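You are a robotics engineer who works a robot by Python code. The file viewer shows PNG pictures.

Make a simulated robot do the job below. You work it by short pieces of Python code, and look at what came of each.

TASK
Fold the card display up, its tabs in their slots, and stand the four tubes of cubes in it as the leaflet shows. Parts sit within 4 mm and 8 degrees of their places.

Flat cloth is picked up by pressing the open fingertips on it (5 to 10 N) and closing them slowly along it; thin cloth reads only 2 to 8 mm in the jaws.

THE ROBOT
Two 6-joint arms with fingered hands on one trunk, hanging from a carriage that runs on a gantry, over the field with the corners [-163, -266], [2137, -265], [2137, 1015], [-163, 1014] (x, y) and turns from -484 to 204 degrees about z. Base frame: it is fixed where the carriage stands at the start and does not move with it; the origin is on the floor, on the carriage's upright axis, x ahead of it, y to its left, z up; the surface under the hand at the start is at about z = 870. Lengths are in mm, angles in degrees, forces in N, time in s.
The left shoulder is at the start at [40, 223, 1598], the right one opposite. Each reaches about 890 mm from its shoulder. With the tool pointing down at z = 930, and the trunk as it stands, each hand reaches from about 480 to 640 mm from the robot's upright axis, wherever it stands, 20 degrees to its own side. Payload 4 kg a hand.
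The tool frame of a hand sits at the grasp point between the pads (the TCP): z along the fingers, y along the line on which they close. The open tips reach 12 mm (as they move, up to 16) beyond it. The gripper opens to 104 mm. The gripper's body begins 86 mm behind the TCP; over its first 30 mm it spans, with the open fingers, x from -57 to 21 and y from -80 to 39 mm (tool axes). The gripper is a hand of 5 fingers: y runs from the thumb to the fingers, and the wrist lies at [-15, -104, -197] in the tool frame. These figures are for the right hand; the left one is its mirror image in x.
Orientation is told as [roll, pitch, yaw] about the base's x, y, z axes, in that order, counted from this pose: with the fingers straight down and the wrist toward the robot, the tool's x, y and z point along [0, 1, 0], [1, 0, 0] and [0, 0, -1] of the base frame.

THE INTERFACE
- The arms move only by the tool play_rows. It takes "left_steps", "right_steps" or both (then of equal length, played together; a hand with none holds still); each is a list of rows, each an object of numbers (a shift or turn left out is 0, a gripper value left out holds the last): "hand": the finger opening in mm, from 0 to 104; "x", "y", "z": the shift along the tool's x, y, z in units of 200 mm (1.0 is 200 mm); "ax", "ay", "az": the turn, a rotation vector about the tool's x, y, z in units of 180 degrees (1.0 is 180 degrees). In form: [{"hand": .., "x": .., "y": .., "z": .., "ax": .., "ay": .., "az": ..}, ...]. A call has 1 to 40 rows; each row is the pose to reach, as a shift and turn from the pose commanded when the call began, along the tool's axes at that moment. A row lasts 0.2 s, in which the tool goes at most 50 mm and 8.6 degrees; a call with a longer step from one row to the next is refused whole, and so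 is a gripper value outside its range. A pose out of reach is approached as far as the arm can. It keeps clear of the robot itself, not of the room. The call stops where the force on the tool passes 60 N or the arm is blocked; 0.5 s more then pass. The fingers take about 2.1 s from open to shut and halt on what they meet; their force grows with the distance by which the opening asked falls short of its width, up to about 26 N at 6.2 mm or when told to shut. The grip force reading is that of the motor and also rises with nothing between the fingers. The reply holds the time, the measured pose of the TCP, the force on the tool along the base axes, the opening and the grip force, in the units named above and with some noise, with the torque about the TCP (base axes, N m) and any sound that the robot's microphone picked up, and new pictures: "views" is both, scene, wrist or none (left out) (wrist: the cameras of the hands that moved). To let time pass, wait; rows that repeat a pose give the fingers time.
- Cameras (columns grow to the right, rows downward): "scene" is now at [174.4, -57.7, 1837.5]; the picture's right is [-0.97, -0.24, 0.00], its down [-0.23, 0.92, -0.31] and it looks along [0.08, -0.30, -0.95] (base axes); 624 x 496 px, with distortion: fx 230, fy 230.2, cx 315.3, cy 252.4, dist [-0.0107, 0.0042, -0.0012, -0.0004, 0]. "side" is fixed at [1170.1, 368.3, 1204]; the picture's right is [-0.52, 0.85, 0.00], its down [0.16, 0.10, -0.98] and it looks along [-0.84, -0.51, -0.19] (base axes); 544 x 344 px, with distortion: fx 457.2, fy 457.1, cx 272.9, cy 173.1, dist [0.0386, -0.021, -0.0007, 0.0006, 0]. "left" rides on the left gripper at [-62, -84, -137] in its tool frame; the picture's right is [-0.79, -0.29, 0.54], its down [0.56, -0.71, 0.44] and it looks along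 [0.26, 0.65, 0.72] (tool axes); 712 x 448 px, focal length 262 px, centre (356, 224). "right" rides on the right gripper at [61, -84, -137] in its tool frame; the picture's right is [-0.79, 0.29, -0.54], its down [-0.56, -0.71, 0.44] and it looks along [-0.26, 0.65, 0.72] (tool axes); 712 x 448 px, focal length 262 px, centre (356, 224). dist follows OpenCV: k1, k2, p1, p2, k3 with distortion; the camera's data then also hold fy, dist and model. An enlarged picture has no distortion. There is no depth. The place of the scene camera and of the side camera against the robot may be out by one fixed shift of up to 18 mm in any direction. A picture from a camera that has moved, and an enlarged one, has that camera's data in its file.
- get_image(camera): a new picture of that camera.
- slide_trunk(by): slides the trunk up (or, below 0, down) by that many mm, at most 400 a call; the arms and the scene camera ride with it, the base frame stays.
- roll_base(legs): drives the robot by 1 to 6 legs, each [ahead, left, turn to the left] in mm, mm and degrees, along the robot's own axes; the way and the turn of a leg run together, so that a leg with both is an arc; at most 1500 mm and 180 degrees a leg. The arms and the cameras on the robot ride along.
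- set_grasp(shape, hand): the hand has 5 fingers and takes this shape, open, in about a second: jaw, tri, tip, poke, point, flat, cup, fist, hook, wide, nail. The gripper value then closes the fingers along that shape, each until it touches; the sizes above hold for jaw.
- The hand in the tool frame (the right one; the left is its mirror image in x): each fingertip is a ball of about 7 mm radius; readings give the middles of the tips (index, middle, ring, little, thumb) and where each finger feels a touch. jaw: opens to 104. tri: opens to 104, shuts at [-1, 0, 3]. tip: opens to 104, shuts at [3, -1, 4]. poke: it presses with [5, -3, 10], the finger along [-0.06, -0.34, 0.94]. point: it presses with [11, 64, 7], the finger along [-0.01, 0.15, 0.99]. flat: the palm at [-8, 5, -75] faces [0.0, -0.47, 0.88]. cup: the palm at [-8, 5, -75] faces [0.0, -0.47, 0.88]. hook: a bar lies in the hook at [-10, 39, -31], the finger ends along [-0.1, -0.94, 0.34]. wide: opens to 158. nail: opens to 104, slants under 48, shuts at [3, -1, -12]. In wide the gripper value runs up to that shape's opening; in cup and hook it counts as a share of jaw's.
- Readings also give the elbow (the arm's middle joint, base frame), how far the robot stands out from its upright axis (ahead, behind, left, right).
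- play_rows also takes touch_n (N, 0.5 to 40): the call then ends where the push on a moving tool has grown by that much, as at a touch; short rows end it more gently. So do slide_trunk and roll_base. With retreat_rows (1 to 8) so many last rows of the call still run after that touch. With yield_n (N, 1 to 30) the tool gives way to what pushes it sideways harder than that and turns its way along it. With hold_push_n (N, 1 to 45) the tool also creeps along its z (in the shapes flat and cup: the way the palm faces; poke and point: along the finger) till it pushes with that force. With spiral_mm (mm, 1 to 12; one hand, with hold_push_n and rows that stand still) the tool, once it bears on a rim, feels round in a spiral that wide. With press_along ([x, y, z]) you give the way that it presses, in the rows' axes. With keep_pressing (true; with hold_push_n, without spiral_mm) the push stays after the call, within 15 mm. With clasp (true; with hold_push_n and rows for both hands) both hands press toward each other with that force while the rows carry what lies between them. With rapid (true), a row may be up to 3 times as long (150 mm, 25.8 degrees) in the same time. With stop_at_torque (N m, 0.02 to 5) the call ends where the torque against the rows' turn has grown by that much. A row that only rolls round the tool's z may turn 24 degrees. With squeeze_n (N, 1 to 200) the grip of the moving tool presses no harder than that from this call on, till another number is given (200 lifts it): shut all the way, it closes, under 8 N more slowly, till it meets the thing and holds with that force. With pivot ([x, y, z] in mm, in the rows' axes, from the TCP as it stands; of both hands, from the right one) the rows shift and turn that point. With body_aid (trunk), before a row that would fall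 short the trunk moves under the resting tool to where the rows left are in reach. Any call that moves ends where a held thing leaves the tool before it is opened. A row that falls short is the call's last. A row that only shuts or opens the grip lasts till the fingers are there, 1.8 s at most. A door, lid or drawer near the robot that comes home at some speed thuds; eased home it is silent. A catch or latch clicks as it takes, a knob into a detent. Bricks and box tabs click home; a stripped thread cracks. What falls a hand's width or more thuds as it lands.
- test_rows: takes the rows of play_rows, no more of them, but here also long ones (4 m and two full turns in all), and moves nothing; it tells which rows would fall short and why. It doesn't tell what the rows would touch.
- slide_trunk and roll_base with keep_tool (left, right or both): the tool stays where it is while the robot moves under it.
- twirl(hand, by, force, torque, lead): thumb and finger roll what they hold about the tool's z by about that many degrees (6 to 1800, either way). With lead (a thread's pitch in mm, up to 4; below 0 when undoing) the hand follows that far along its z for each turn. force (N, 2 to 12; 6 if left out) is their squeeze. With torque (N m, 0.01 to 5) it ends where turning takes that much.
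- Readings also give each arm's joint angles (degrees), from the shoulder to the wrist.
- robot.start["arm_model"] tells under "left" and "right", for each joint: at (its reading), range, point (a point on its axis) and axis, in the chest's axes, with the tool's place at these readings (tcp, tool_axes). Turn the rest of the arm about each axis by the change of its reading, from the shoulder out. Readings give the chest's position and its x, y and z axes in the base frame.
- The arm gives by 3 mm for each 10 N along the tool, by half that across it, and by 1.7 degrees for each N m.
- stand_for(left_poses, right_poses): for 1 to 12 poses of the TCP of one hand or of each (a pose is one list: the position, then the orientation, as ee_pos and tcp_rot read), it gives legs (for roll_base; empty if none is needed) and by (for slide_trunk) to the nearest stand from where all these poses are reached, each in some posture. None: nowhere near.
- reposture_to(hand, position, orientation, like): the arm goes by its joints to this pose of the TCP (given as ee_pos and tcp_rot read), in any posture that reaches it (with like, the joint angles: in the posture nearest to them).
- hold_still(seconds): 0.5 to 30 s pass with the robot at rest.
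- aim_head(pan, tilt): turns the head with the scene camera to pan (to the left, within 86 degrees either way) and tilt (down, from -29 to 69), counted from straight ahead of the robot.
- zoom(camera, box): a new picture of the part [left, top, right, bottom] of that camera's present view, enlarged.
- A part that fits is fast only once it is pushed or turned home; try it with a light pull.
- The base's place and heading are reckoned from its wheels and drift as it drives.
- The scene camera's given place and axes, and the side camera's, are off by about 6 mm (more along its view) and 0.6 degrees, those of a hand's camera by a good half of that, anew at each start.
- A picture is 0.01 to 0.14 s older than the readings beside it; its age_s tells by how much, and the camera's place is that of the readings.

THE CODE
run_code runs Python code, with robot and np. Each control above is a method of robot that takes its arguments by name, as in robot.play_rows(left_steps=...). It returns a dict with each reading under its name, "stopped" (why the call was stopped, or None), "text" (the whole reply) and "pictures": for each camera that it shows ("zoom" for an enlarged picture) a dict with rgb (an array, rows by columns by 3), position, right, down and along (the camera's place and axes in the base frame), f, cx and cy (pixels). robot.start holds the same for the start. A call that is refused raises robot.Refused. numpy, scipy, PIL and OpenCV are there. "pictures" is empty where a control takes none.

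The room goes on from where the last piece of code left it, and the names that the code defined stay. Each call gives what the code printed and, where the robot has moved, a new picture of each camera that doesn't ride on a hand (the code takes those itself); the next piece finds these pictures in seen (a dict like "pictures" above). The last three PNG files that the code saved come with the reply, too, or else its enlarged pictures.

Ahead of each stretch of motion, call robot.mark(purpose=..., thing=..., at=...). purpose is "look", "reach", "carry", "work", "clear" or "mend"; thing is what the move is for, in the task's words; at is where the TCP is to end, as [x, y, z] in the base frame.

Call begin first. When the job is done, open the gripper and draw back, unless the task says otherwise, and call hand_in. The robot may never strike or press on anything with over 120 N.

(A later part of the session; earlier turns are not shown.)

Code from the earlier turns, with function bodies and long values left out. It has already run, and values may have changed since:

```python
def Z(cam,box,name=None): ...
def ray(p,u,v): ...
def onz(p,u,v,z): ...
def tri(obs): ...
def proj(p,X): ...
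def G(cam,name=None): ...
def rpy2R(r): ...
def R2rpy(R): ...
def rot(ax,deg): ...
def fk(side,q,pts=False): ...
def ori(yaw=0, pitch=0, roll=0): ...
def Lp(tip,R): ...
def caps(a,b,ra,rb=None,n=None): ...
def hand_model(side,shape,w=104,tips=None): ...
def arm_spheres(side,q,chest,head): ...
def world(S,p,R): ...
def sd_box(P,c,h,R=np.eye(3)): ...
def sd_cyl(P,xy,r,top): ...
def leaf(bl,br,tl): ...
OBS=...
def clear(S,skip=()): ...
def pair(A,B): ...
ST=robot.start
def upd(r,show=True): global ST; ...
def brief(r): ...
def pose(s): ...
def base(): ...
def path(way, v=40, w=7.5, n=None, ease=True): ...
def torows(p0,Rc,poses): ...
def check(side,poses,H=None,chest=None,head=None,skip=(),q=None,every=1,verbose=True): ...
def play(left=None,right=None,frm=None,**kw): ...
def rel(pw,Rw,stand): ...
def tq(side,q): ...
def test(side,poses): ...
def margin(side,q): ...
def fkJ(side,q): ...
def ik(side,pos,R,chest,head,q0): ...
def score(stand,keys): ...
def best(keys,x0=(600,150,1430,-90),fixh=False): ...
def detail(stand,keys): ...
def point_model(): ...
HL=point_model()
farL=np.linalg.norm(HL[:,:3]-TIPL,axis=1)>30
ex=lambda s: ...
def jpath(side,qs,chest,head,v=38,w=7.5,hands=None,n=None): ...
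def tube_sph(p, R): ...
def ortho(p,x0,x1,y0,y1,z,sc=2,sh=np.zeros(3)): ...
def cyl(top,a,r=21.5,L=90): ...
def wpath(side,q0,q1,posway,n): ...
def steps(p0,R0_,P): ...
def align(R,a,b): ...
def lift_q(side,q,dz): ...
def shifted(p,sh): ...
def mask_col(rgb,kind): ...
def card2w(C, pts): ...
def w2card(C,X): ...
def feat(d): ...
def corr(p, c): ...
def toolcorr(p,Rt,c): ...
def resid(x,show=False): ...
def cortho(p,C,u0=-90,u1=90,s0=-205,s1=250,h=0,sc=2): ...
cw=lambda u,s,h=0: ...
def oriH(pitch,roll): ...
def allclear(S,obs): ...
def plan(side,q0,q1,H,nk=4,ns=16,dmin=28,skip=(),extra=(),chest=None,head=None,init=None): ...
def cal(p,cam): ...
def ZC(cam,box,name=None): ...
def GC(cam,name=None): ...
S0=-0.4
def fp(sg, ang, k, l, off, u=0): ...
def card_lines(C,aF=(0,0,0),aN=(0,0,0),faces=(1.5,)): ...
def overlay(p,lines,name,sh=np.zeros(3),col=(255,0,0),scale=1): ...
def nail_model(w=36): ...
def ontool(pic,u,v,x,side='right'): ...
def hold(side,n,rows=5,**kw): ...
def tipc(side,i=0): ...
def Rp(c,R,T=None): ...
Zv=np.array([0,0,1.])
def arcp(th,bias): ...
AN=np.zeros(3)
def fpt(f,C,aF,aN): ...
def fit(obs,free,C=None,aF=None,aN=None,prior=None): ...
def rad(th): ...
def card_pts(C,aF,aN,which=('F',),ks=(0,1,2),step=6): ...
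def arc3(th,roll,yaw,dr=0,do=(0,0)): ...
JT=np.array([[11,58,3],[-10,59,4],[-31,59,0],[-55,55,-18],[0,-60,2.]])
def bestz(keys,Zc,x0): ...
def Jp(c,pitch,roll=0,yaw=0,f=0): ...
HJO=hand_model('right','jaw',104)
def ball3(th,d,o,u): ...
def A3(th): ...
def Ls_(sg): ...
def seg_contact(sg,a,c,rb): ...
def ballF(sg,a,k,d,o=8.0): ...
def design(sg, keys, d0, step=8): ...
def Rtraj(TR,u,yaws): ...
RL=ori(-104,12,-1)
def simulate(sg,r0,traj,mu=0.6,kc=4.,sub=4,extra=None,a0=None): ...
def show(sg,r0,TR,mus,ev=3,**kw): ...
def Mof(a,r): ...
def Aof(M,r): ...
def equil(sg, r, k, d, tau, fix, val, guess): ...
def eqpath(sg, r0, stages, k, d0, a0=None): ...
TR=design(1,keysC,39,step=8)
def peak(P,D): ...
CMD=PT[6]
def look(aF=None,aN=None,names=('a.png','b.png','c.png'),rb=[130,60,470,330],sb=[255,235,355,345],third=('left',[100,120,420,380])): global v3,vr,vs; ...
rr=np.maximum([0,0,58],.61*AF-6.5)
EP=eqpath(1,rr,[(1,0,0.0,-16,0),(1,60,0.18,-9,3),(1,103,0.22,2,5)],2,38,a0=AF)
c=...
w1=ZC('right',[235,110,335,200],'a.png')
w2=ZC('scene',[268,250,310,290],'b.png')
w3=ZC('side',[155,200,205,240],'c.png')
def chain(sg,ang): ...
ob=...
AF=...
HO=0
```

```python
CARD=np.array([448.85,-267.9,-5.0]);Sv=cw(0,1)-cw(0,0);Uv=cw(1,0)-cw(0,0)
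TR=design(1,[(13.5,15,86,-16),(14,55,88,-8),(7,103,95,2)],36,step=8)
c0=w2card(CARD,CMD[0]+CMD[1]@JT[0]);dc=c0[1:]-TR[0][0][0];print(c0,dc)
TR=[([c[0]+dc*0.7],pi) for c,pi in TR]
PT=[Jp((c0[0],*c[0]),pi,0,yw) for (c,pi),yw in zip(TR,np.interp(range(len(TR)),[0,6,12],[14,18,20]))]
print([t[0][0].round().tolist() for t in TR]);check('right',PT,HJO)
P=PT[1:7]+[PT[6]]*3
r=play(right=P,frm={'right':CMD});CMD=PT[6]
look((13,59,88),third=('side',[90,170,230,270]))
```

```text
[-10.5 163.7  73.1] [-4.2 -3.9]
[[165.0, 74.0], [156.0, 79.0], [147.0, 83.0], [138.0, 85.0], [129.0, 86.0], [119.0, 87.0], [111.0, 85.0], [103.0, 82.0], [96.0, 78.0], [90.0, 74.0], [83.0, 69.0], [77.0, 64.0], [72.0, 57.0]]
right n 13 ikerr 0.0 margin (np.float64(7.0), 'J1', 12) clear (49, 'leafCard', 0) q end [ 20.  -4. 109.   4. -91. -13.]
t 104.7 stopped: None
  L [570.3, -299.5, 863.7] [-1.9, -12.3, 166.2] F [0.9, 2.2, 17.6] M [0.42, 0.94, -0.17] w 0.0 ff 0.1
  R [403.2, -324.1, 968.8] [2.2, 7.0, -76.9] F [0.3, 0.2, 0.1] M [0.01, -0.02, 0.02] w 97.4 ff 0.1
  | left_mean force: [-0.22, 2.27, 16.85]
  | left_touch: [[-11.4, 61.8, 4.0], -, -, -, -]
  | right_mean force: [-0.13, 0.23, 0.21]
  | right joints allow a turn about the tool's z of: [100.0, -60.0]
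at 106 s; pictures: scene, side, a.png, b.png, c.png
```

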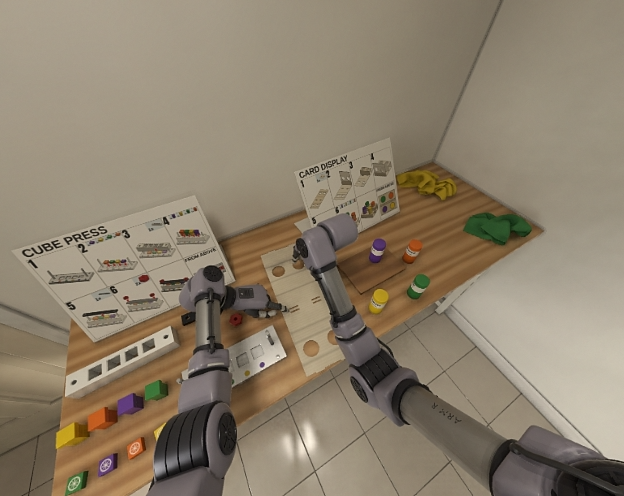

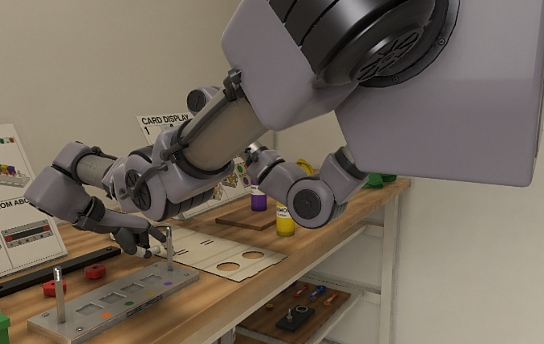

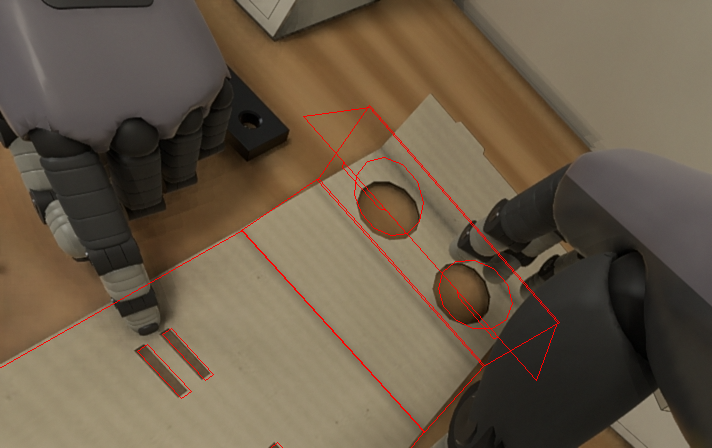

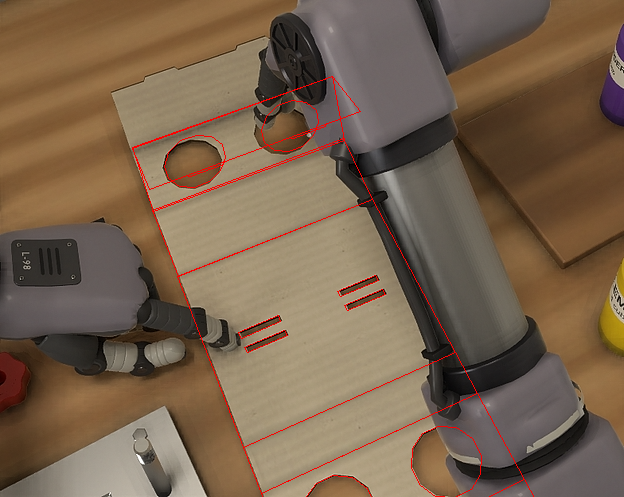

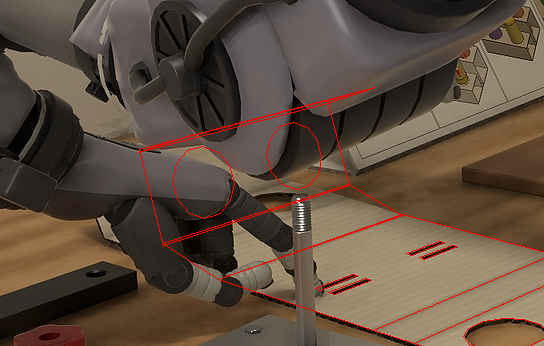

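```python
CARD,AF,_=fit([(vr,('F',2,53.5,78),431,95),(vr,('F',1,62,78),382,150),(vr,('F',1,31,38),389,210),(vr,('F',1,31,-38),461,293),(vs,('F',2,53.5,78),111,93),(vs,('F',1,31,38),192,164),(vs,('B',38,-6),266,341),(vs,('B',38,6),260,325),(vs,('B',-38,-6),365,299),(vr,('B',38,6),187,354)],[0,1,2,3,4,5],aF=[0,0,58])
Sv=cw(0,1)-cw(0,0);Uv=cw(1,0)-cw(0,0)
def Tp(c,pitch,roll=0,yaw=0): R=rot(Uv,-pitch)@ori(CARD[2]+yaw,0,roll);return (cw(*c),R)
ch,h=base()
for ly,lp in ((-80,6),(-88,6),(-75,8)):
    Rl=ori(ly,lp,-2);S=world(HL,Lp(cw(68,96,4),Rl),Rl)[farL]
    print(ly,lp,{k:round(float((f(S[:,:3])-S[:,3]).min())) for k,f in OBS.items() if (f(S[:,:3])-S[:,3]).min()<45})
    K={'right':[Jp((15,235,50),-25),Jp((15,215,22),-25),Jp((12,161,16),-5,0,15),Tp((0,185,30),0,12),Tp((0,125,80),45,12),Tp((0,110,105),45,12)],'left':[(Lp(cw(68,96,4),Rl),Rl),(Lp(cw(68,96,25),Rl),Rl),(Lp(cw(64,0,4),RL),RL)]}
    for dx,dy in ((0,0),(0,-20),(15,-25)): print('   ',dx,dy,score((ch[0]+dx,ch[1]+dy,ch[2],h),K).round())
```

```text
C [449.03, -268.18, -5.0] F [ 1.2 -1.3 57.4] N [0. 0. 0.] res [ 0.9  0.1  0.1 -0.5  1.1  0.7  1.8  0.4 -0.9  1.4 -0.6  1.7 -0.2  0.2 -0.3  1.2 -0.2  0.4  1.  -0. ]
-80 6 {'table': 22, 'bar': 12, 'knobs': 41}
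    0 0 [-30. -12.  10.  16.   1.  -1.   4.   4.   4.]
    0 -20 [ 7. 16.  9. 14. -1. -2.  3.  2.  0.]
    15 -25 [14. 17. 10. 15.  2.  1.  1.  0. -1.]
-88 6 {'table': 22, 'bar': 12, 'knobs': 43}
    0 0 [-30. -12.  10.  16.   1.  -1. -19. -14.   4.]
    0 -20 [ 7. 16.  9. 14. -1. -2.  1.  4.  0.]
    15 -25 [14. 17. 10. 15.  2.  1. -3.  3. -1.]
-75 8 {'table': 20, 'bar': 9, 'knobs': 39}
    0 0 [-30. -12.  10.  16.   1.  -1.   4.   3.   4.]
    0 -20 [ 7. 16.  9. 14. -1. -2. -0. -1.  0.]
    15 -25 [14. 17. 10. 15.  2.  1. -2. -3. -1.]
at 106 s; pictures: none, as the robot has not moved
```

```python
AF=np.array([0,0,57.5]);RL2=ori(-80,6,-2)
def A3(th,u=14): 
    k=[58,90,120,160];return Jp(ball3(th,np.interp(th,k,[43,40,36,32]),np.interp(th,k,[15,10.5,8,7]),u),np.interp(th,k,[-16,-14,-10,-4]),0,np.interp(th,k,[2,6,12,18]))
pl,Rl0=pose('left')
PL=path([(pl,Rl0),(pl+[0,0,14],Rl0),(Lp(cw(68,60,32),ori(-90,7,-2)),ori(-90,7,-2)),(Lp(cw(68,96,15),RL2),RL2)],v=28)
PR=path([pose('right'),Jp((10,200,72),-6,0,6),Jp((14,229,52),-9,0,2),A3(56)],v=30)
PL=path([(pl,Rl0),(pl+[0,0,14],Rl0),(Lp(cw(68,60,32),ori(-90,7,-2)),ori(-90,7,-2)),(Lp(cw(68,96,15),RL2),RL2)],n=len(PR),v=28)
A,q_=check('right',PR,HJO);B,_=check('left',PL,HL);CP=card_pts(CARD,AF,AN,ks=(2,))
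print([round(pair(a,b)) for a,b in zip(A,B)],[round(pair(a,CP)) for a in A])
A,_=check('right',[A3(t) for t in range(60,161,10)],HJO,q=q_);SL=world(HL,Lp(cw(68,96,4),RL2),RL2);print([round(pair(a,SL)) for a in A],pair(card_pts(CARD,(0,0,160),AN,ks=(2,)),SL))
print(robot.test_rows(left_steps=torows(*pose('left'),PL),right_steps=torows(*pose('right'),PR[:len(PL)]))['text'][:200],len(PL),len(PR))
```

```text
right n 7 ikerr 0.1 margin (np.float64(12.0), 'J1', 1) clear (20, 'table', 6) q end [ 57.  -7.  42.  -7. -78.   9.]
left n 7 ikerr 0.0 margin (np.float64(3.8), 'J1', 3) clear (13, 'table', 0) q end [ 58. -19.  32.  31. -75. -69.]
[107, 105, 91, 77, 62, 58, 58] [79, 59, 39, 19, 8, 4, -1]
right n 11 ikerr 0.1 margin (np.float64(10.7), 'J1', 10) clear (10, 'table', 10) q end [ 34.  -5.  80.   2. -81. -10.]
[64, 67, 69, 73, 77, 81, 82, 77, 73, 69, 66] 26.933311118978953
every row is in reach
left fingertips at the last pose, as now bent (base frame): [[508.0, -368.0, 877.0], [585.0, -377.0, 929.0], [591.0, -392.0, 934.0], [595.0, -408.0, 938.0], [541.0, -357.0, 902.0 7 7
at 108 s; pictures: scene, side
```

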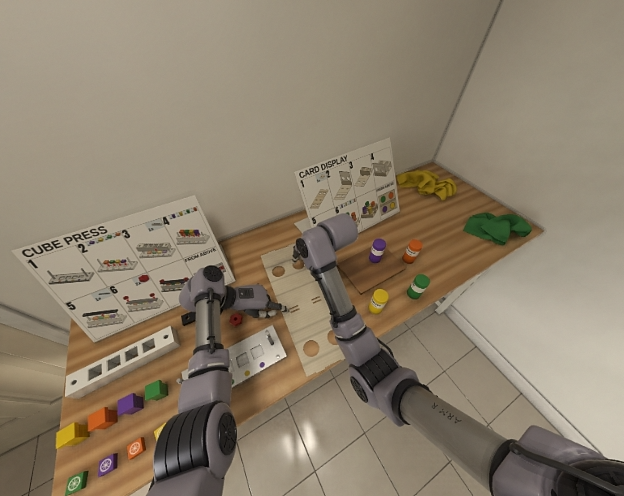

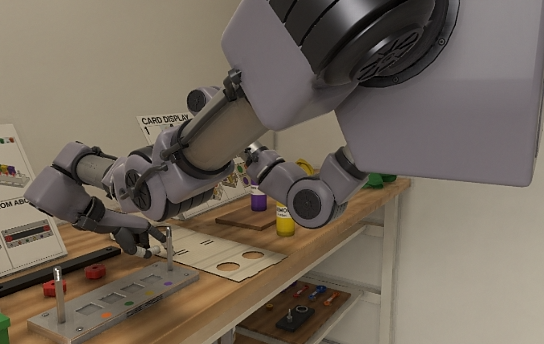

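```python
Rcmd=rpy2R([-1.9,-10.4,166.7]);pcmd=pl-[0,0,3.5]
PL=[(pcmd+[0,0,3],Rcmd),(pcmd+[0,0,8],Rcmd)]+path([(pcmd+[0,0,8],Rcmd),(pcmd+[0,-4,22],Rcmd),(Lp(cw(68,60,32),ori(-90,7,-2)),ori(-90,7,-2)),(Lp(cw(68,96,16),RL2),RL2)],v=30)
PR=path([pose('right'),Jp((10,200,74),-6,0,6),Jp((14,232,52),-9,0,2),Jp((14,228,30),-16,0,2)],v=30,n=len(PL))
robot.mark(purpose='mend',thing='card display',at=PR[-1][0].tolist())
r=play(left=PL,right=PR,frm={'left':(pcmd,Rcmd)});print(tipc('left'),tipc('right'))
look(third=('left',[180,60,460,260]))
```

```text
t 111.1 stopped: None
  L [573.6, -368.4, 876.8] [-1.7, -5.9, -170.4] F [-0.2, 0.1, -0.3] M [0.01, 0.01, 0.01] w 96.0 ff 0.0
  R [437.6, -442.0, 920.5] [0.4, 15.8, -92.8] F [-0.1, 0.0, -0.5] M [0.01, 0.0, 0.0] w 97.4 ff 0.0
  | left joints allow a turn about the tool's z of: [0.0, -10.0]
  | right joints allow a turn about the tool's z of: [30.0, -30.0]
[68.9 93.7 11.4] [ 17.1 228.3  27.9]
at 112 s; pictures: scene, side, a.png, b.png, c.png
```

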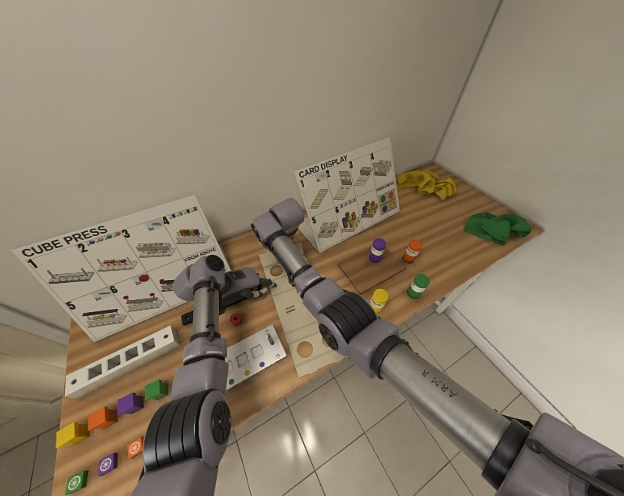

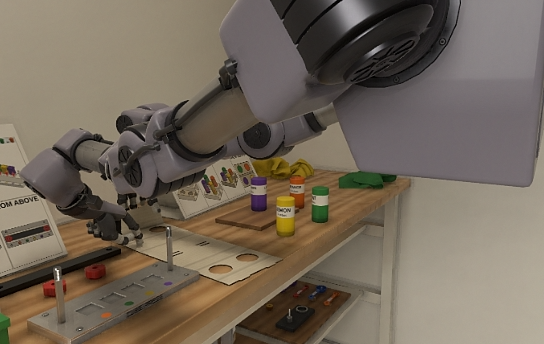

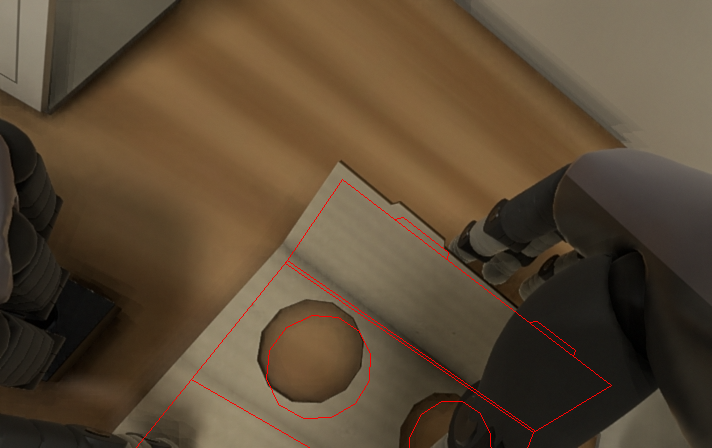

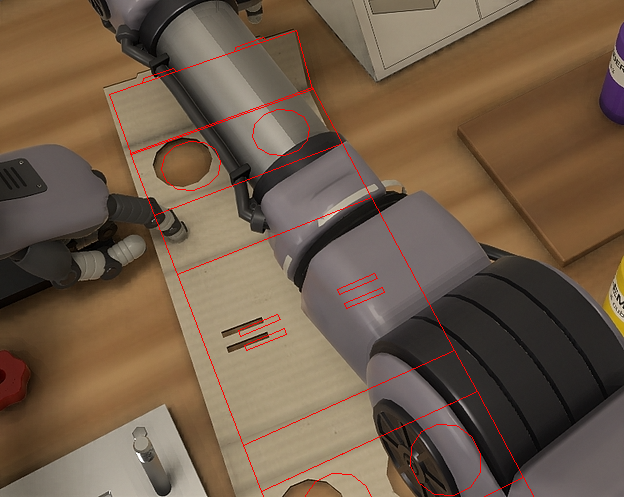

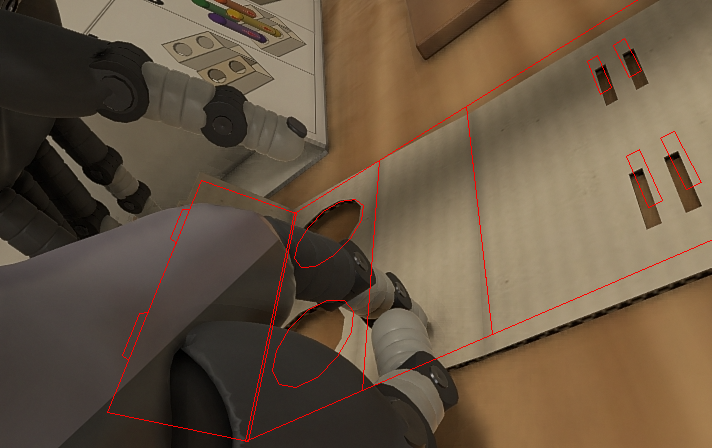

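```python
g3=ZC('side',[195,235,285,285],'a.png')
CARD,_,_=fit([(vr,('F',2,53.5,78),339,162),(vr,('F',1,62,78),284,243),(vr,('F',1,31,38),311,351),(vs,('F',2,53.5,78),103,89),(vs,('F',1,31,38),183,163),(vs,('B',38,-6),248,343),(vs,('B',38,6),242,326),(v3,('B',38,6),646,200),(v3,('B',-38,6),606,86),(v3,('B',38,-6),683,182)],[0,1,2,5])
Sv=cw(0,1)-cw(0,0);Uv=cw(1,0)-cw(0,0);overlay(g3,card_lines(CARD,AF),'a.png')
print(tipc('left'),tipc('right'))
S=world(HL,Lp(cw(66,94,4),RL2),RL2)[farL];print({k:round(float((f(S[:,:3])-S[:,3]).min())) for k,f in OBS.items() if (f(S[:,:3])-S[:,3]).min()<45})
check('left',[(Lp(cw(66,94,4),RL2),RL2)],HL);check('right',[A3(t,12) for t in range(60,161,10)],HJO);
```

```text
C [460.6, -270.94, -6.94] F [ 0.   0.  54.5] N [0. 0. 0.] res [ 1.4  0.4 -0.4  1.7  1.   0.6 -0.6  1.6 -0.7  2.  -0.1 -0.3  0.3  1.3 -0.9  0.7 -1.1  0.7 -0.7  1. ]
[60.2 90.  11.4] [ 13.  226.3  27.9]
{'table': 22, 'bar': 12, 'knobs': 36}
left n 1 ikerr 0.1 margin (np.float64(5.1), 'J1', 0) clear (3, 'table', 0) q end [ 61. -18.  25.  33. -72. -72.]
right n 11 ikerr 0.0 margin (np.float64(9.4), 'J1', 10) clear (10, 'table', 10) q end [ 34.  -7.  79.  -0. -80.  -8.]
at 114 s; pictures: a.png
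```

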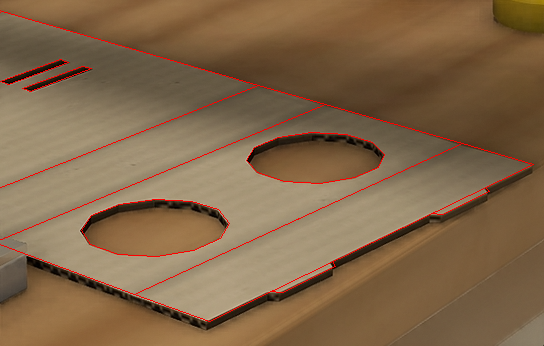

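```python
p,R=pose('left');RLc=R.copy();tg=Lp(cw(62,96,5),R)
r=play(left=[(np.r_[p[:2]+(tg[:2]-p[:2])*min(1,d/3),p[2]-d],R) for d in np.arange(1.5,14,2.5)],touch_n=3)
r=hold('left',17,rows=5);print(tipc('left'))
P=[A3(t,14) for t in (55,60,68,78,89,100,111,122,133,143,152,158,158,158,158)]
print(steps(*pose('right'),P))
robot.mark(purpose='work',thing='card display',at=P[-1][0].tolist())
r=play(right=P);CMD=P[-1]
look((0,0,158),third=('left',[180,60,460,260]))
```

```text
t 117.9 stopped: stopped in row 5 (left hand): the force on the tool changed by as much as was asked; the commanded pose now lies on the row's line, as far along as the tool got
  L [572.9, -373.8, 870.9] [-1.8, -6.0, -170.3] F [1.0, 0.3, 2.3] M [-0.04, 0.14, -0.01] w 0.2 ff 0.1
  R [437.6, -441.9, 920.2] [0.5, 15.8, -92.8] F [-0.6, 0.5, 0.0] M [0.02, 0.02, 0.0] w 97.4 ff 0.0
  | left_touch: [[-11.0, 63.3, 4.8], -, -, -, -]
  | left joints allow a turn about the tool's z of: [0.0, -10.0]
  | stopped in row 5 (left hand): the force on the tool changed by as much as was asked; the commanded pose now lies on the row's line, as far along as the tool got
t 118.8 stopped: None
  L [572.7, -374.1, 869.6] [-1.8, -6.3, -170.2] F [0.2, 0.9, 6.2] M [-0.01, 0.43, -0.11] w 0.2 ff 0.2
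  R [437.7, -442.2, 920.3] [0.5, 15.8, -92.8] F [0.6, 0.0, 0.1] M [0.02, 0.02, 0.01] w 97.4 ff 0.0
  | left_touch: [[-11.3, 63.8, 3.6], -, -, -, -]
  | left hand out of reach, approached as far as the arm can: row 1 (row 1: the arm is stretched; short by 0.0 mm and 0.0 degrees)
  | left joints allow a turn about the tool's z of: [0.0, -10.0]
[59.2 95.6  4.6]
(np.float64(9.179530375741425), np.float64(2.6440209551257667))
t 122.4 stopped: None
  L [572.4, -373.9, 869.9] [-1.9, -6.4, -170.1] F [0.5, 1.6, 6.2] M [0.0, 0.39, -0.07] w 0.2 ff 0.1
  R [434.5, -376.4, 901.3] [1.3, 3.8, -79.1] F [0.4, -0.9, 2.3] M [-0.13, -0.07, 0.0] w 97.4 ff 0.1
  | left_mean force: [0.19, 1.77, 6.44]
  | left_touch: [[-11.6, 63.0, 5.2], -, -, -, -]
  | right_mean force: [0.98, -1.71, 2.2]
  | right_touch: [[11.9, 54.4, 8.5], -, -, -, -]
  | right joints allow a turn about the tool's z of: [100.0, -70.0]
at 124 s; pictures: scene, side, a.png, b.png, c.png
```

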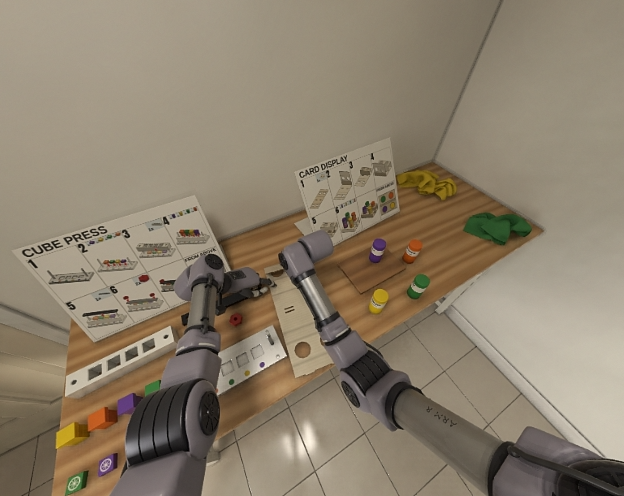

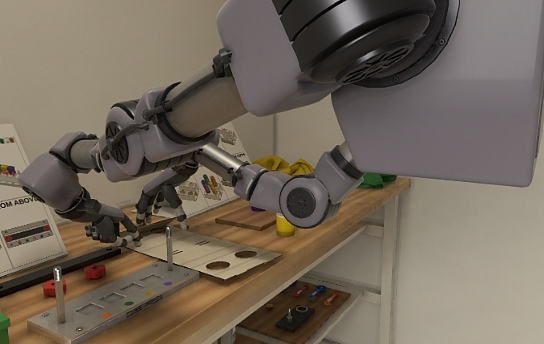

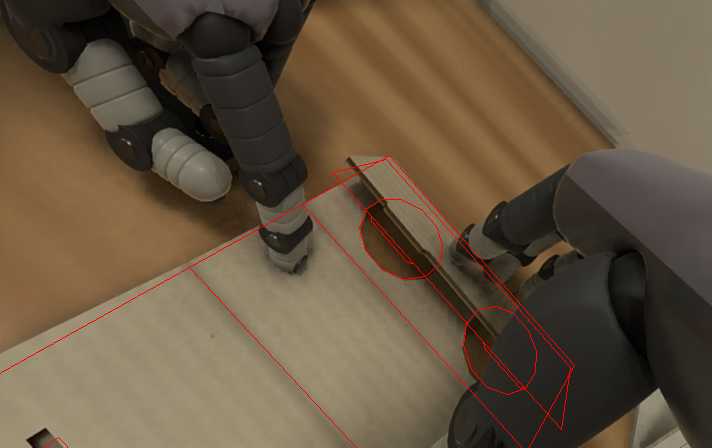

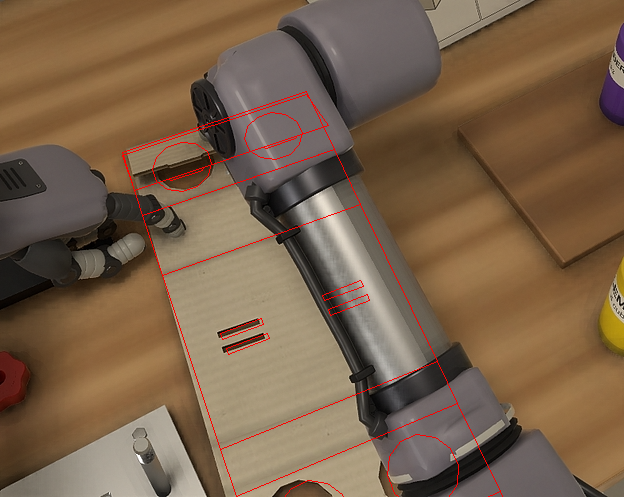

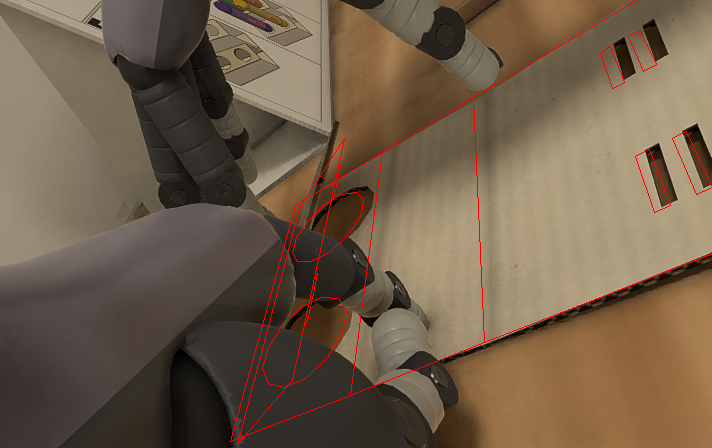

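```python
print(ST['left_joint angles'],ST['chest position'],ST['chest axes'],ST['left_elbow'])
g3=ZC('side',[120,205,300,295],'a.png');w1=ZC('right',[250,115,400,235],'b.png');g4=ZC('scene',[270,325,370,410],'c.png')
```

```text
[62.4, -17.9, 0.0, 21.3, 33.9, -70.0, -73.1] [621.2, 270.8, 1277.5] [[0.0122, -0.9999, 0.0005], [0.9999, 0.0122, 0.0], [0.0, 0.0005, 1.0]] [740.6, -67.2, 1153.1]
at 124 s; pictures: a.png, b.png, c.png
```

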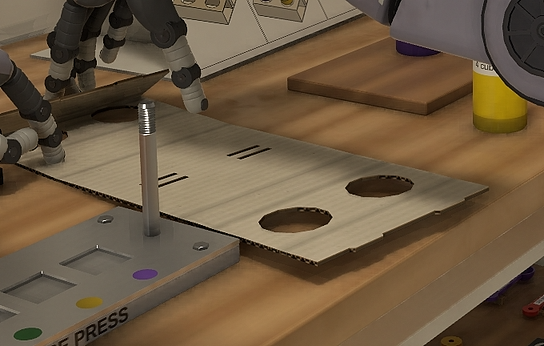

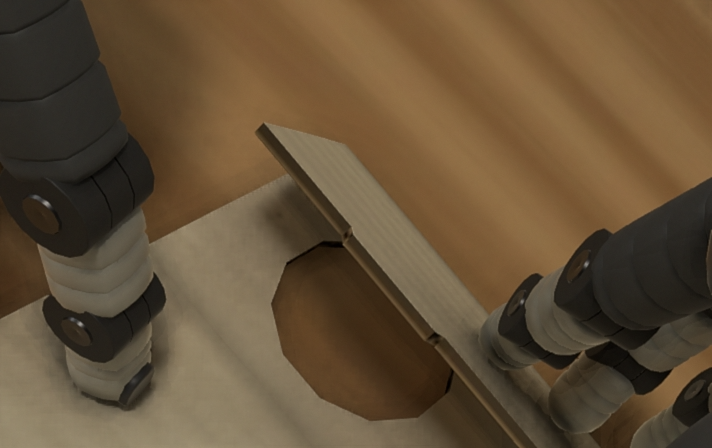

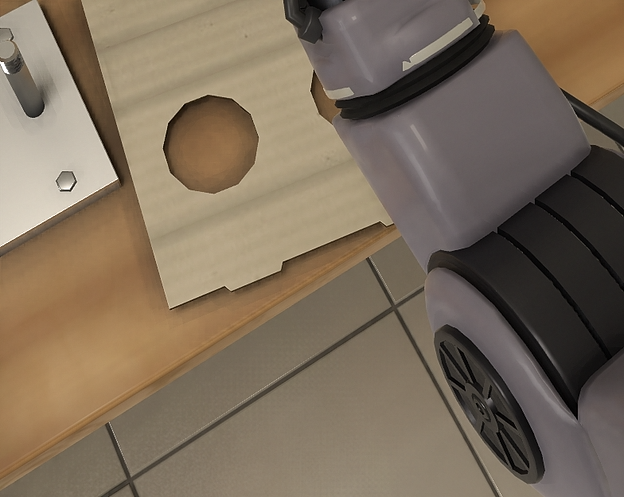

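```python
CARD,AF,_=fit([(w1,('F',2,53.5,78),256,133),(w1,('F',2,53.5,78,-1.5),265,123),(w1,('F',2,0,78,-1.5),345,144),(w1,('F',1,0,78),('F',1,62,78),160,240),(w1,('F',1,0,78),('F',1,62,78),280,178),(v3,('F',2,53.5,-78),339,123),(v3,('F',0,0,-78),480,93),(v3,('F',0,0,78),487,343),(vs,('F',2,53.5,78,-1.5),131,174),(vs,('F',2,0,78,-1.5),126,152),(vs,('F',0,0,78),163,274),(v3,('B',38,6,3),662,176),(v3,('B',-38,6,3),624,58)],[0,1,2,5],aF=[0,0,140])
Sv=cw(0,1)-cw(0,0);Uv=cw(1,0)-cw(0,0)
print(seg_contact(1,AF,tipc('right')[1:],7),w2card(CARD,CMD[0]+CMD[1]@JT[0]))
```

```text
C [464.94, -268.56, -9.14] F [  0.    0.  145.3] N [0. 0. 0.] res [-2.1  1.7 -1.8  1.6 -0.2  1.3  0.3  0.6 -3.9 -1.8  2.5  0.  -0.7  1.   0.2 -0.4 -0.2 -1.1 -1.4  1.7 -1.9  0.5 -1.1  0.4]
(np.float64(3.7487450650891816), 2, np.float64(33.28951284169536), array([-0.6, -0.8])) [ 16.1 159.8  17.1]
at 124 s; pictures: none, as the robot has not moved
```

```python
pl,Rl=pose('left');print(test('left',[(pl-[0,0,2],Rl),(pl-[0,0,4.5],Rl)])[:150])
PR=path([CMD+(104,),Jp((12,185,34),-3,4,12)+(104,),Tp((0,165,36),0,10,4)+(85,),Tp((-4,186,33),0,16,0)+(52,)],v=20)
A,_=check('right',PR);print([round(pair(a,world(HL,pl,Rl))) for a in A]);print(np.array([w2card(CARD,a[0]) for a in PR]).round().T,[round(a[2]) for a in PR])
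print(test('right',PR)[:100])
```

```text
left hand would fall short: row 2 (row 2: the arm is stretched; short by 3.0 mm and 0.0 degrees; the last pose is in reach with the trunk moved by -50
right n 6 ikerr 0.1 margin (np.float64(9.7), 'J1', 0) clear (18, 'table', 0) q end [ 43.  -4.  62.   3. -66.  17.]
[71, 76, 62, 54, 62, 71]
[[-13. -11.  -6.  -1.  -2.  -4.]
 [116. 130. 146. 162. 179. 186.]
 [ 31.  39.  38.  36.  34.  33.]] [104, 104, 95, 86, 63, 52]
every row is in reach
right fingertips at the last pose, as now bent (base frame): [[431.0, -512.0,
at 124 s; pictures: scene, side
```

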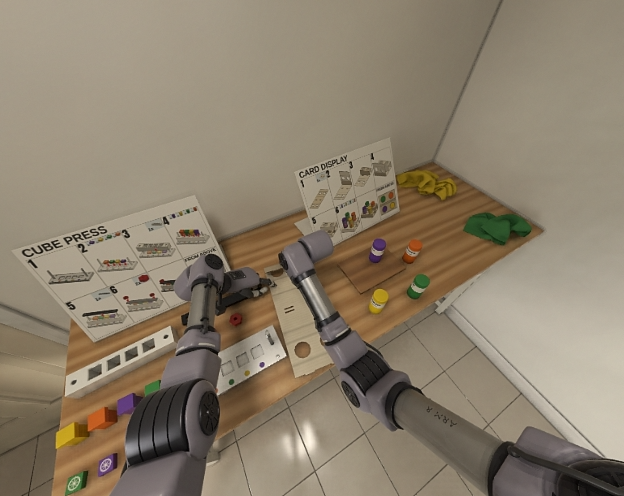

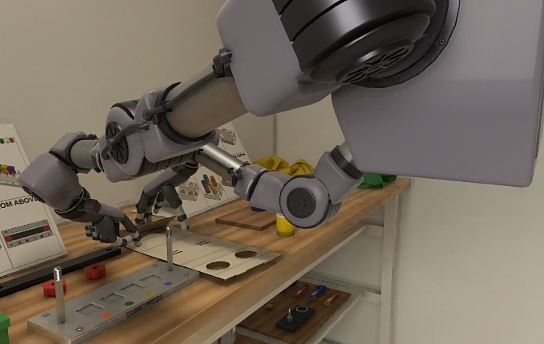

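```python
robot.mark(purpose='reach',thing='card display',at=PR[-1][0].tolist())
PR=path([CMD+(104,),Jp((12,185,34),-3,4,12)+(104,),Tp((0,165,36),0,10,4)+(85,),Tp((-4,186,33),0,16,0)+(52,)],v=16)
r=play(right=PR,frm={'right':CMD[:2]});CMD=PR[-1]
r=upd(robot.slide_trunk(by=-22,keep_tool='both'));print(r['left_joint angles'],r['chest position'])
r=hold('left',17,rows=6);print(tipc('left'),r['right_fingertips'])
look((0,0,90),third=('left',[180,60,460,260]))
```

```text
t 126.1 stopped: None
  L [572.3, -373.8, 869.9] [-1.9, -6.5, -169.9] F [0.4, 0.5, 6.3] M [0.02, 0.4, -0.03] w 0.2 ff 0.0
  R [430.5, -449.9, 907.1] [16.2, 0.1, -99.2] F [-0.5, 0.5, 0.2] M [-0.01, 0.04, 0.01] w 60.5 ff 1.6
  | left_touch: [[-11.3, 62.2, 5.5], -, -, -, -]
  | right joints allow a turn about the tool's z of: [60.0, -60.0]
t 129.1 stopped: None
  L [572.3, -373.9, 870.0] [-2.1, -6.5, -169.9] F [1.2, -0.2, 6.1] M [-0.04, 0.41, 0.04] w 0.2 ff 0.0
  R [430.7, -449.7, 907.0] [16.1, 0.1, -99.1] F [0.0, -0.6, -0.7] M [0.03, 0.0, 0.02] w 52.7 ff 0.1
  | left_touch: [[-11.0, 61.7, 4.6], -, -, -, -]
  | left hand out of reach, approached as far as the arm can: row 1
[64.5, -17.7, 0.0, 16.8, 35.2, -68.0, -74.5] [620.9, 270.5, 1279.2]
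t 129.6 stopped: None
  L [573.2, -373.9, 869.0] [-2.0, -6.8, -169.9] F [0.8, 0.5, 8.0] M [0.02, 0.56, -0.02] w 0.2 ff 0.0
  R [430.9, -450.0, 907.3] [16.1, 0.1, -99.1] F [-0.7, 0.4, 0.2] M [0.03, -0.02, 0.0] w 52.7 ff 0.2
  | left_touch: [[-11.9, 64.1, 3.5], -, -, -, -]
  | left hand out of reach, approached as far as the arm can: row 1 (row 1: the arm is stretched; short by 0.0 mm and 0.0 degrees)
  | left joints allow a turn about the tool's z of: [0.0, 0.0]
[58.9 96.6  4.3] [[8.8, 32.6, 4.5], [-9.8, 32.3, 4.2], [-29.4, 33.0, -0.8], [-50.2, 33.9, -12.8], [-0.3, -33.2, 2.7]]
at 130 s; pictures: scene, side, a.png, b.png, c.png
```

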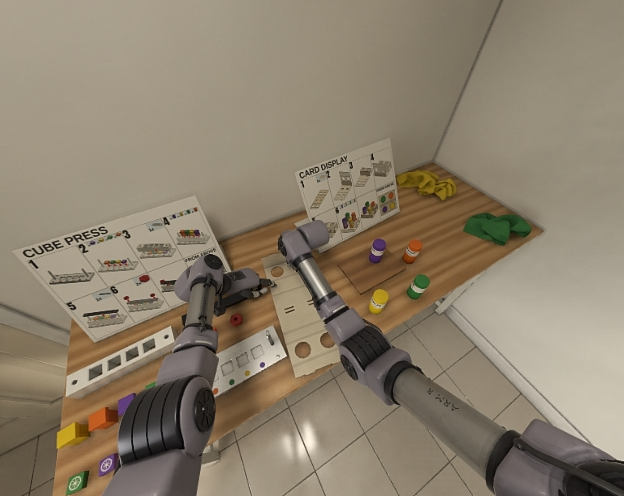

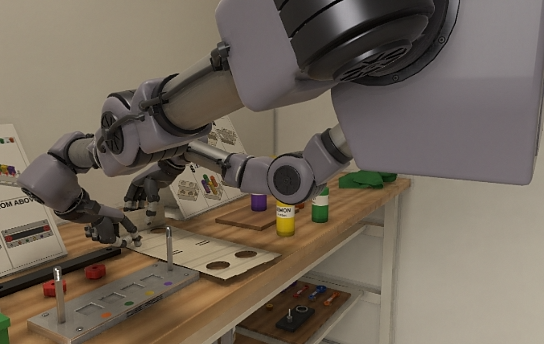

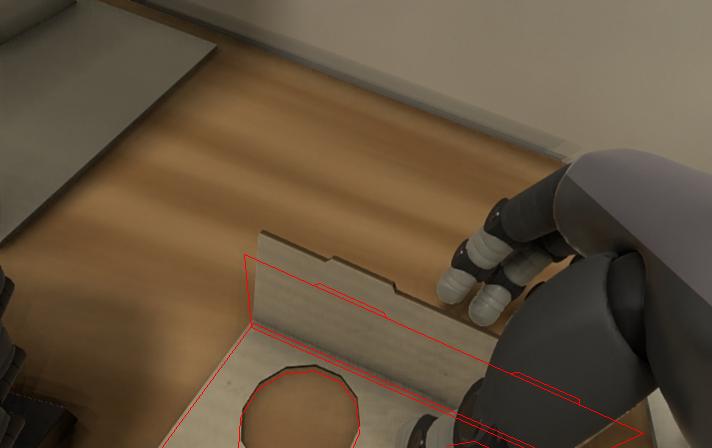

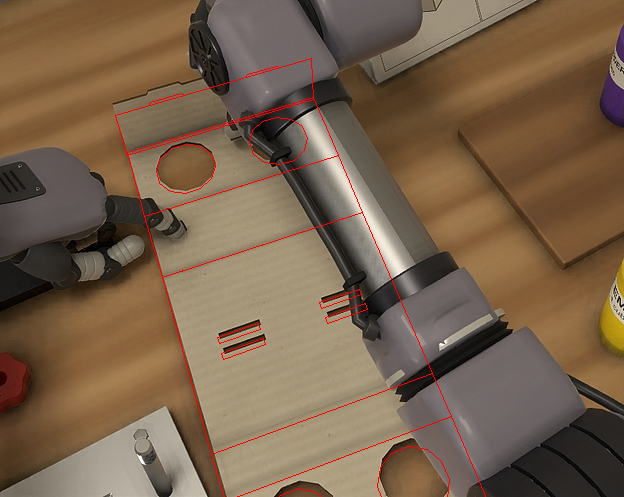

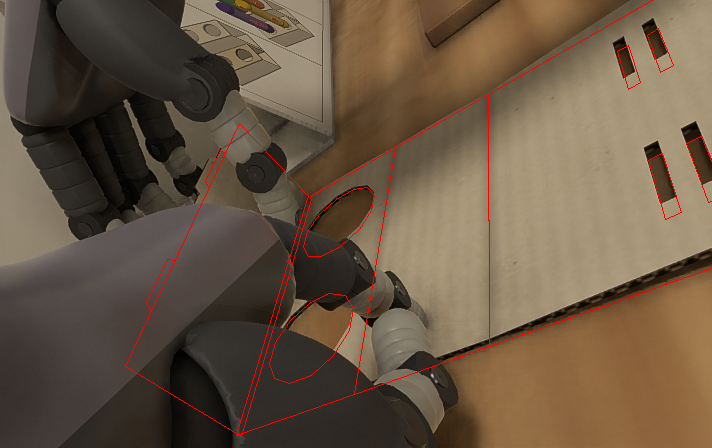

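```python
pl,Rl=pose('left');ax=Rl.T@Zv
rows=[dict(ax=float(ax[0]*a/180),ay=float(ax[1]*a/180),az=float(ax[2]*a/180)) for a in (1.5,4,6.5,8)]
piv=[-11.5,63.5,4.]
print(robot.test_rows(left_steps=rows,pivot=piv)['text'][:120])
robot.mark(purpose='work',thing='card display',at=(pl+[-1,9,-3]).tolist())
r=upd(robot.play_rows(left_steps=rows,pivot=piv));print(r['left_joint angles'])
r=hold('left',17,rows=6);print(tipc('left'),r['left_joint angles'])
look((0,0,76),third=('left',[180,60,460,260]))
```

```text
left hand would fall short: row 3, 4 (row 3: joint 3 at its end (1 is at the shoulder); short by 6.0 mm and 3.0 degrees;
t 130.5 stopped: None
  L [570.9, -373.2, 867.9] [-2.2, -7.0, -167.3] F [1.4, 2.0, 11.2] M [-0.06, 0.69, -0.2] w 95.9 ff 0.1
  R [430.9, -449.5, 907.0] [16.1, 0.1, -99.1] F [0.0, 0.0, -0.4] M [0.01, 0.01, 0.01] w 52.7 ff 0.0
  | left_touch: [[-12.0, 63.8, 3.9], -, -, -, -]
  | left hand out of reach, approached as far as the arm can: row 3 (row 3: joint 3 at its end (1 is at the shoulder); short by 6.0 mm and 3.0 degrees)
  | left joints allow a turn about the tool's z of: [0.0, 0.0]
[72.5, -17.6, 0.0, 1.1, 39.9, -59.7, -77.8]
t 132.0 stopped: None
  L [572.0, -374.3, 868.7] [-2.1, -7.6, -167.4] F [3.3, 5.7, 18.3] M [-0.08, 1.18, -0.28] w 0.0 ff 0.0
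  R [430.7, -450.5, 908.0] [16.1, 0.1, -99.1] F [0.3, 0.5, 1.0] M [-0.02, 0.01, -0.03] w 52.7 ff 0.0
  | left_mean force: [3.55, 4.63, 15.93]
  | left_touch: [[-12.1, 64.7, 3.5], -, -, -, -]
  | right_mean force: [-0.04, 0.1, 0.04]
  | left joints allow a turn about the tool's z of: [0.0, 0.0]
[59.  99.6  4.7] [71.1, -17.4, 0.0, 3.4, 40.2, -60.5, -77.8]
at 132 s; pictures: scene, side, a.png, b.png, c.png
```

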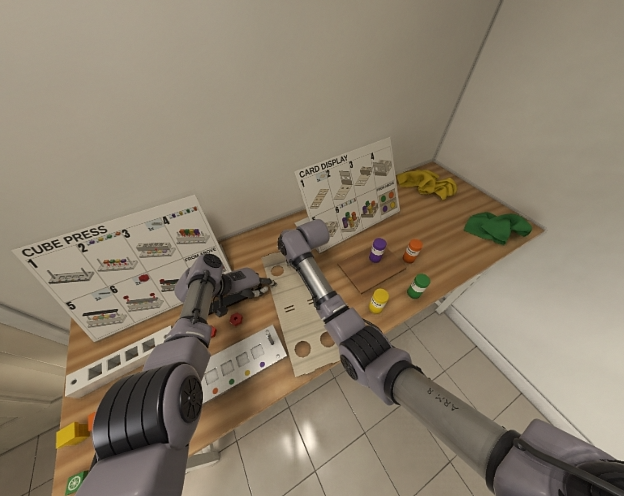

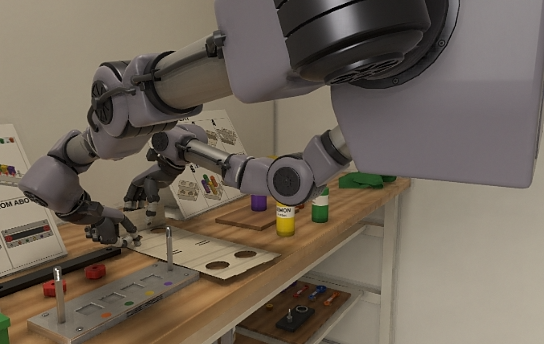

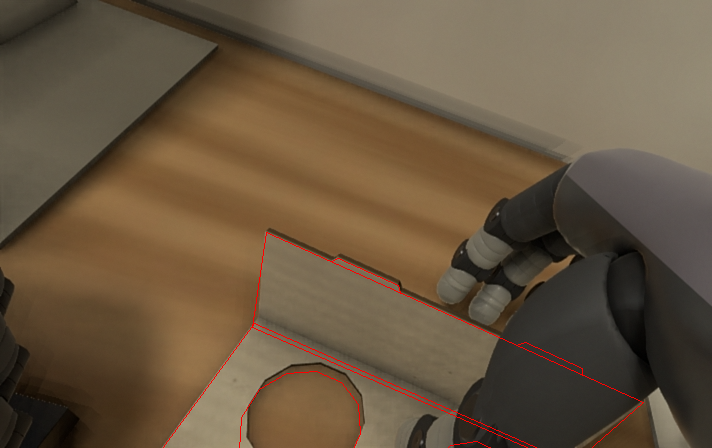

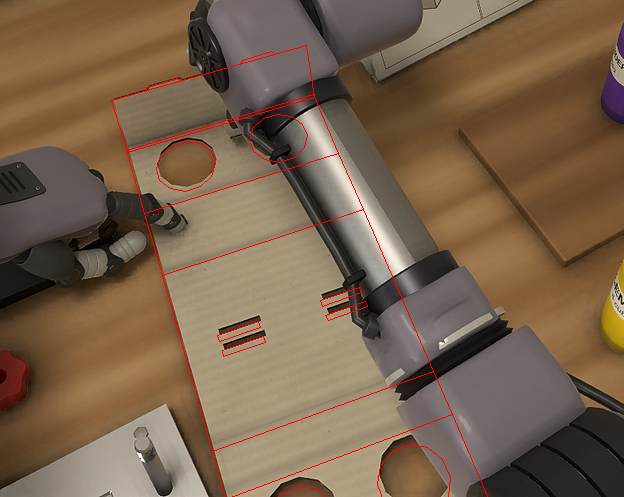

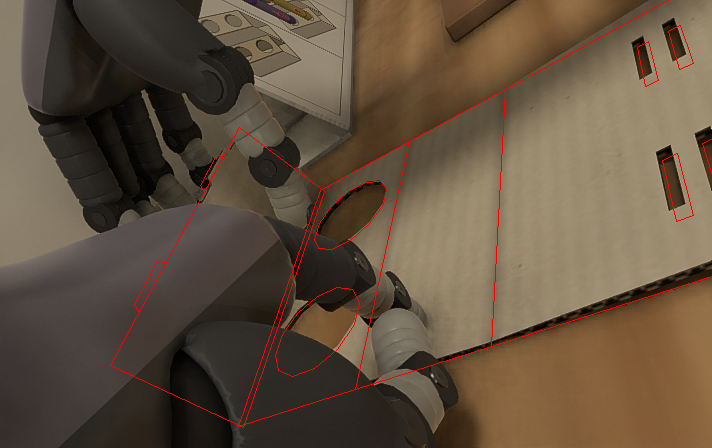

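```python
CARD,AF,_=fit([(vr,('F',2,53.5,78),267,232),(vr,('F',1,62,78),257,320),(vr,('F',2,56.5,50),340,257),(vs,('F',2,53.5,78),113,101),(vs,('F',1,31,38),187,163),(vs,('F',1,62,78),128,148),(vs,('F',0,0,78),163,273),(v3,('F',0,0,-78),504,94),(v3,('F',0,0,78),491,343),(v3,('F',1,0,-78),410,141)],[0,1,2,5],aF=[0,0,76])
Sv=cw(0,1)-cw(0,0);Uv=cw(1,0)-cw(0,0)
ROLL=16
def grip_pose(sg,a,d,pitch,u,roll):
    q=fp(sg,a,2,d,0);R=rot(Uv,-pitch)@ori(CARD[2],0,roll);return (cw(u,q[1],q[2])-R@np.array([0,0,3.5]),R)
G0=grip_pose(1,AF,27,AF[2]-90,-4,ROLL)
P=path([pose('right')+(52,),G0+(30,)],w=5)
keysH2=[(0,0,AF[2]),(0,20,AF[2]),(0,45,AF[2]-2),(0,72,AF[2]-12)]
def gpath(sg,keys,d,u,roll,n,pitchf):
    K=np.array(keys,float);t=np.r_[0,np.cumsum(np.abs(np.diff(K,axis=0)).sum(1))];ts=np.linspace(0,1,n+1)[1:];ts=(ts*.5+.5*(.5-.5*np.cos(np.pi*ts)))*t[-1]
    return [grip_pose(sg,a,d,pitchf(a),u,roll) for a in [np.array([np.interp(x,t,K[:,i]) for i in range(3)]) for x in ts]]
P2=gpath(1,keysH2,27,-4,ROLL,14,lambda a:a.sum()-90)
HG=hand_model('right','jaw',3);SL=np.vstack([world(HL,*pose('left')),arm_spheres('left',np.array(ST['left_joint angles']),*base())])
A,_=check('right',P+P2,HG);print([round(pair(a,SL)) for a in A],pair(card_pts(CARD,keysH2[-1],AN,ks=(1,2)),SL));t=test('right',P+P2);print(t[:150])
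if t.startswith('every'):
    robot.mark(purpose='reach',thing='card display',at=G0[0].tolist())
    r=play(right=P);r=play(right=[G0+(0,)],frm={'right':G0},squeeze_n=16);print(r['right_fingertips'])
    look(third=('left',[180,60,460,260]))
```

```text
C [464.15, -269.71, -9.18] F [ 0.   0.  77.6] N [0. 0. 0.] res [ 0.5  0.5  0.3  0.9  0.   0.7 -0.4 -0.5 -0.5  1.1 -0.4  0.5 -0.3  0.2 -0.6 -2.2 -1.1  0.9 -1.   0.6]
right n 18 ikerr 0.0 margin (np.float64(-0.8), 'J1', 17) clear (15, 'table', 3) q end [ 10. -10.  96.   0. -21.   0.]
[87, 89, 90, 91, 90, 89, 87, 83, 80, 77, 73, 71, 69, 68, 67, 65, 65, 64] 16.569610480196893
every row is in reach
right fingertips at the last pose, as now bent (base frame): [[446.0, -411.0, 973.0], [427.0, -412.0, 969.0], [408.0, -410.0, 96
t 133.8 stopped: None
  L [571.5, -374.4, 869.2] [-2.0, -7.7, -167.4] F [1.8, 4.8, 18.2] M [-0.05, 1.15, -0.28] w 0.0 ff 0.1
  R [429.2, -457.3, 899.9] [15.8, 12.3, -99.1] F [0.1, -0.4, 0.6] M [0.02, 0.02, 0.0] w 29.0 ff 0.1
  | left_touch: [[-11.7, 64.0, 3.1], -, -, -, -]
  | right joints allow a turn about the tool's z of: [30.0, -30.0]
t 135.9 stopped: None
  L [569.8, -374.3, 868.6] [-2.2, -7.9, -167.7] F [2.3, 4.8, 18.8] M [-0.08, 1.2, -0.38] w 95.9 ff 0.1
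  R [429.1, -457.5, 900.1] [15.9, 12.4, -98.9] F [0.1, -0.7, -0.5] M [-0.03, -0.01, 0.11] w 0.0 ff 15.9
  | left_mean force: [2.16, 4.65, 17.25]
  | left_touch: [[-11.6, 64.9, 5.5], -, -, -, -]
  | right_mean force: [-0.19, -0.22, 0.23]
  | right_touch: [[6.4, -1.7, 4.4], [-10.5, -1.3, 2.5], [-25.6, 0.0, 0.5], [-44.0, -1.2, -11.8], [-0.1, -3.6, 3.0]]
  | right joints allow a turn about the tool's z of: [30.0, -30.0]
[[5.7, 4.9, 3.9], [-9.8, 4.7, 3.1], [-26.2, 3.5, 0.7], [-44.0, 4.0, -12.5], [0.3, -9.6, 2.7]]
at 136 s; pictures: scene, side, a.png, b.png, c.png
```

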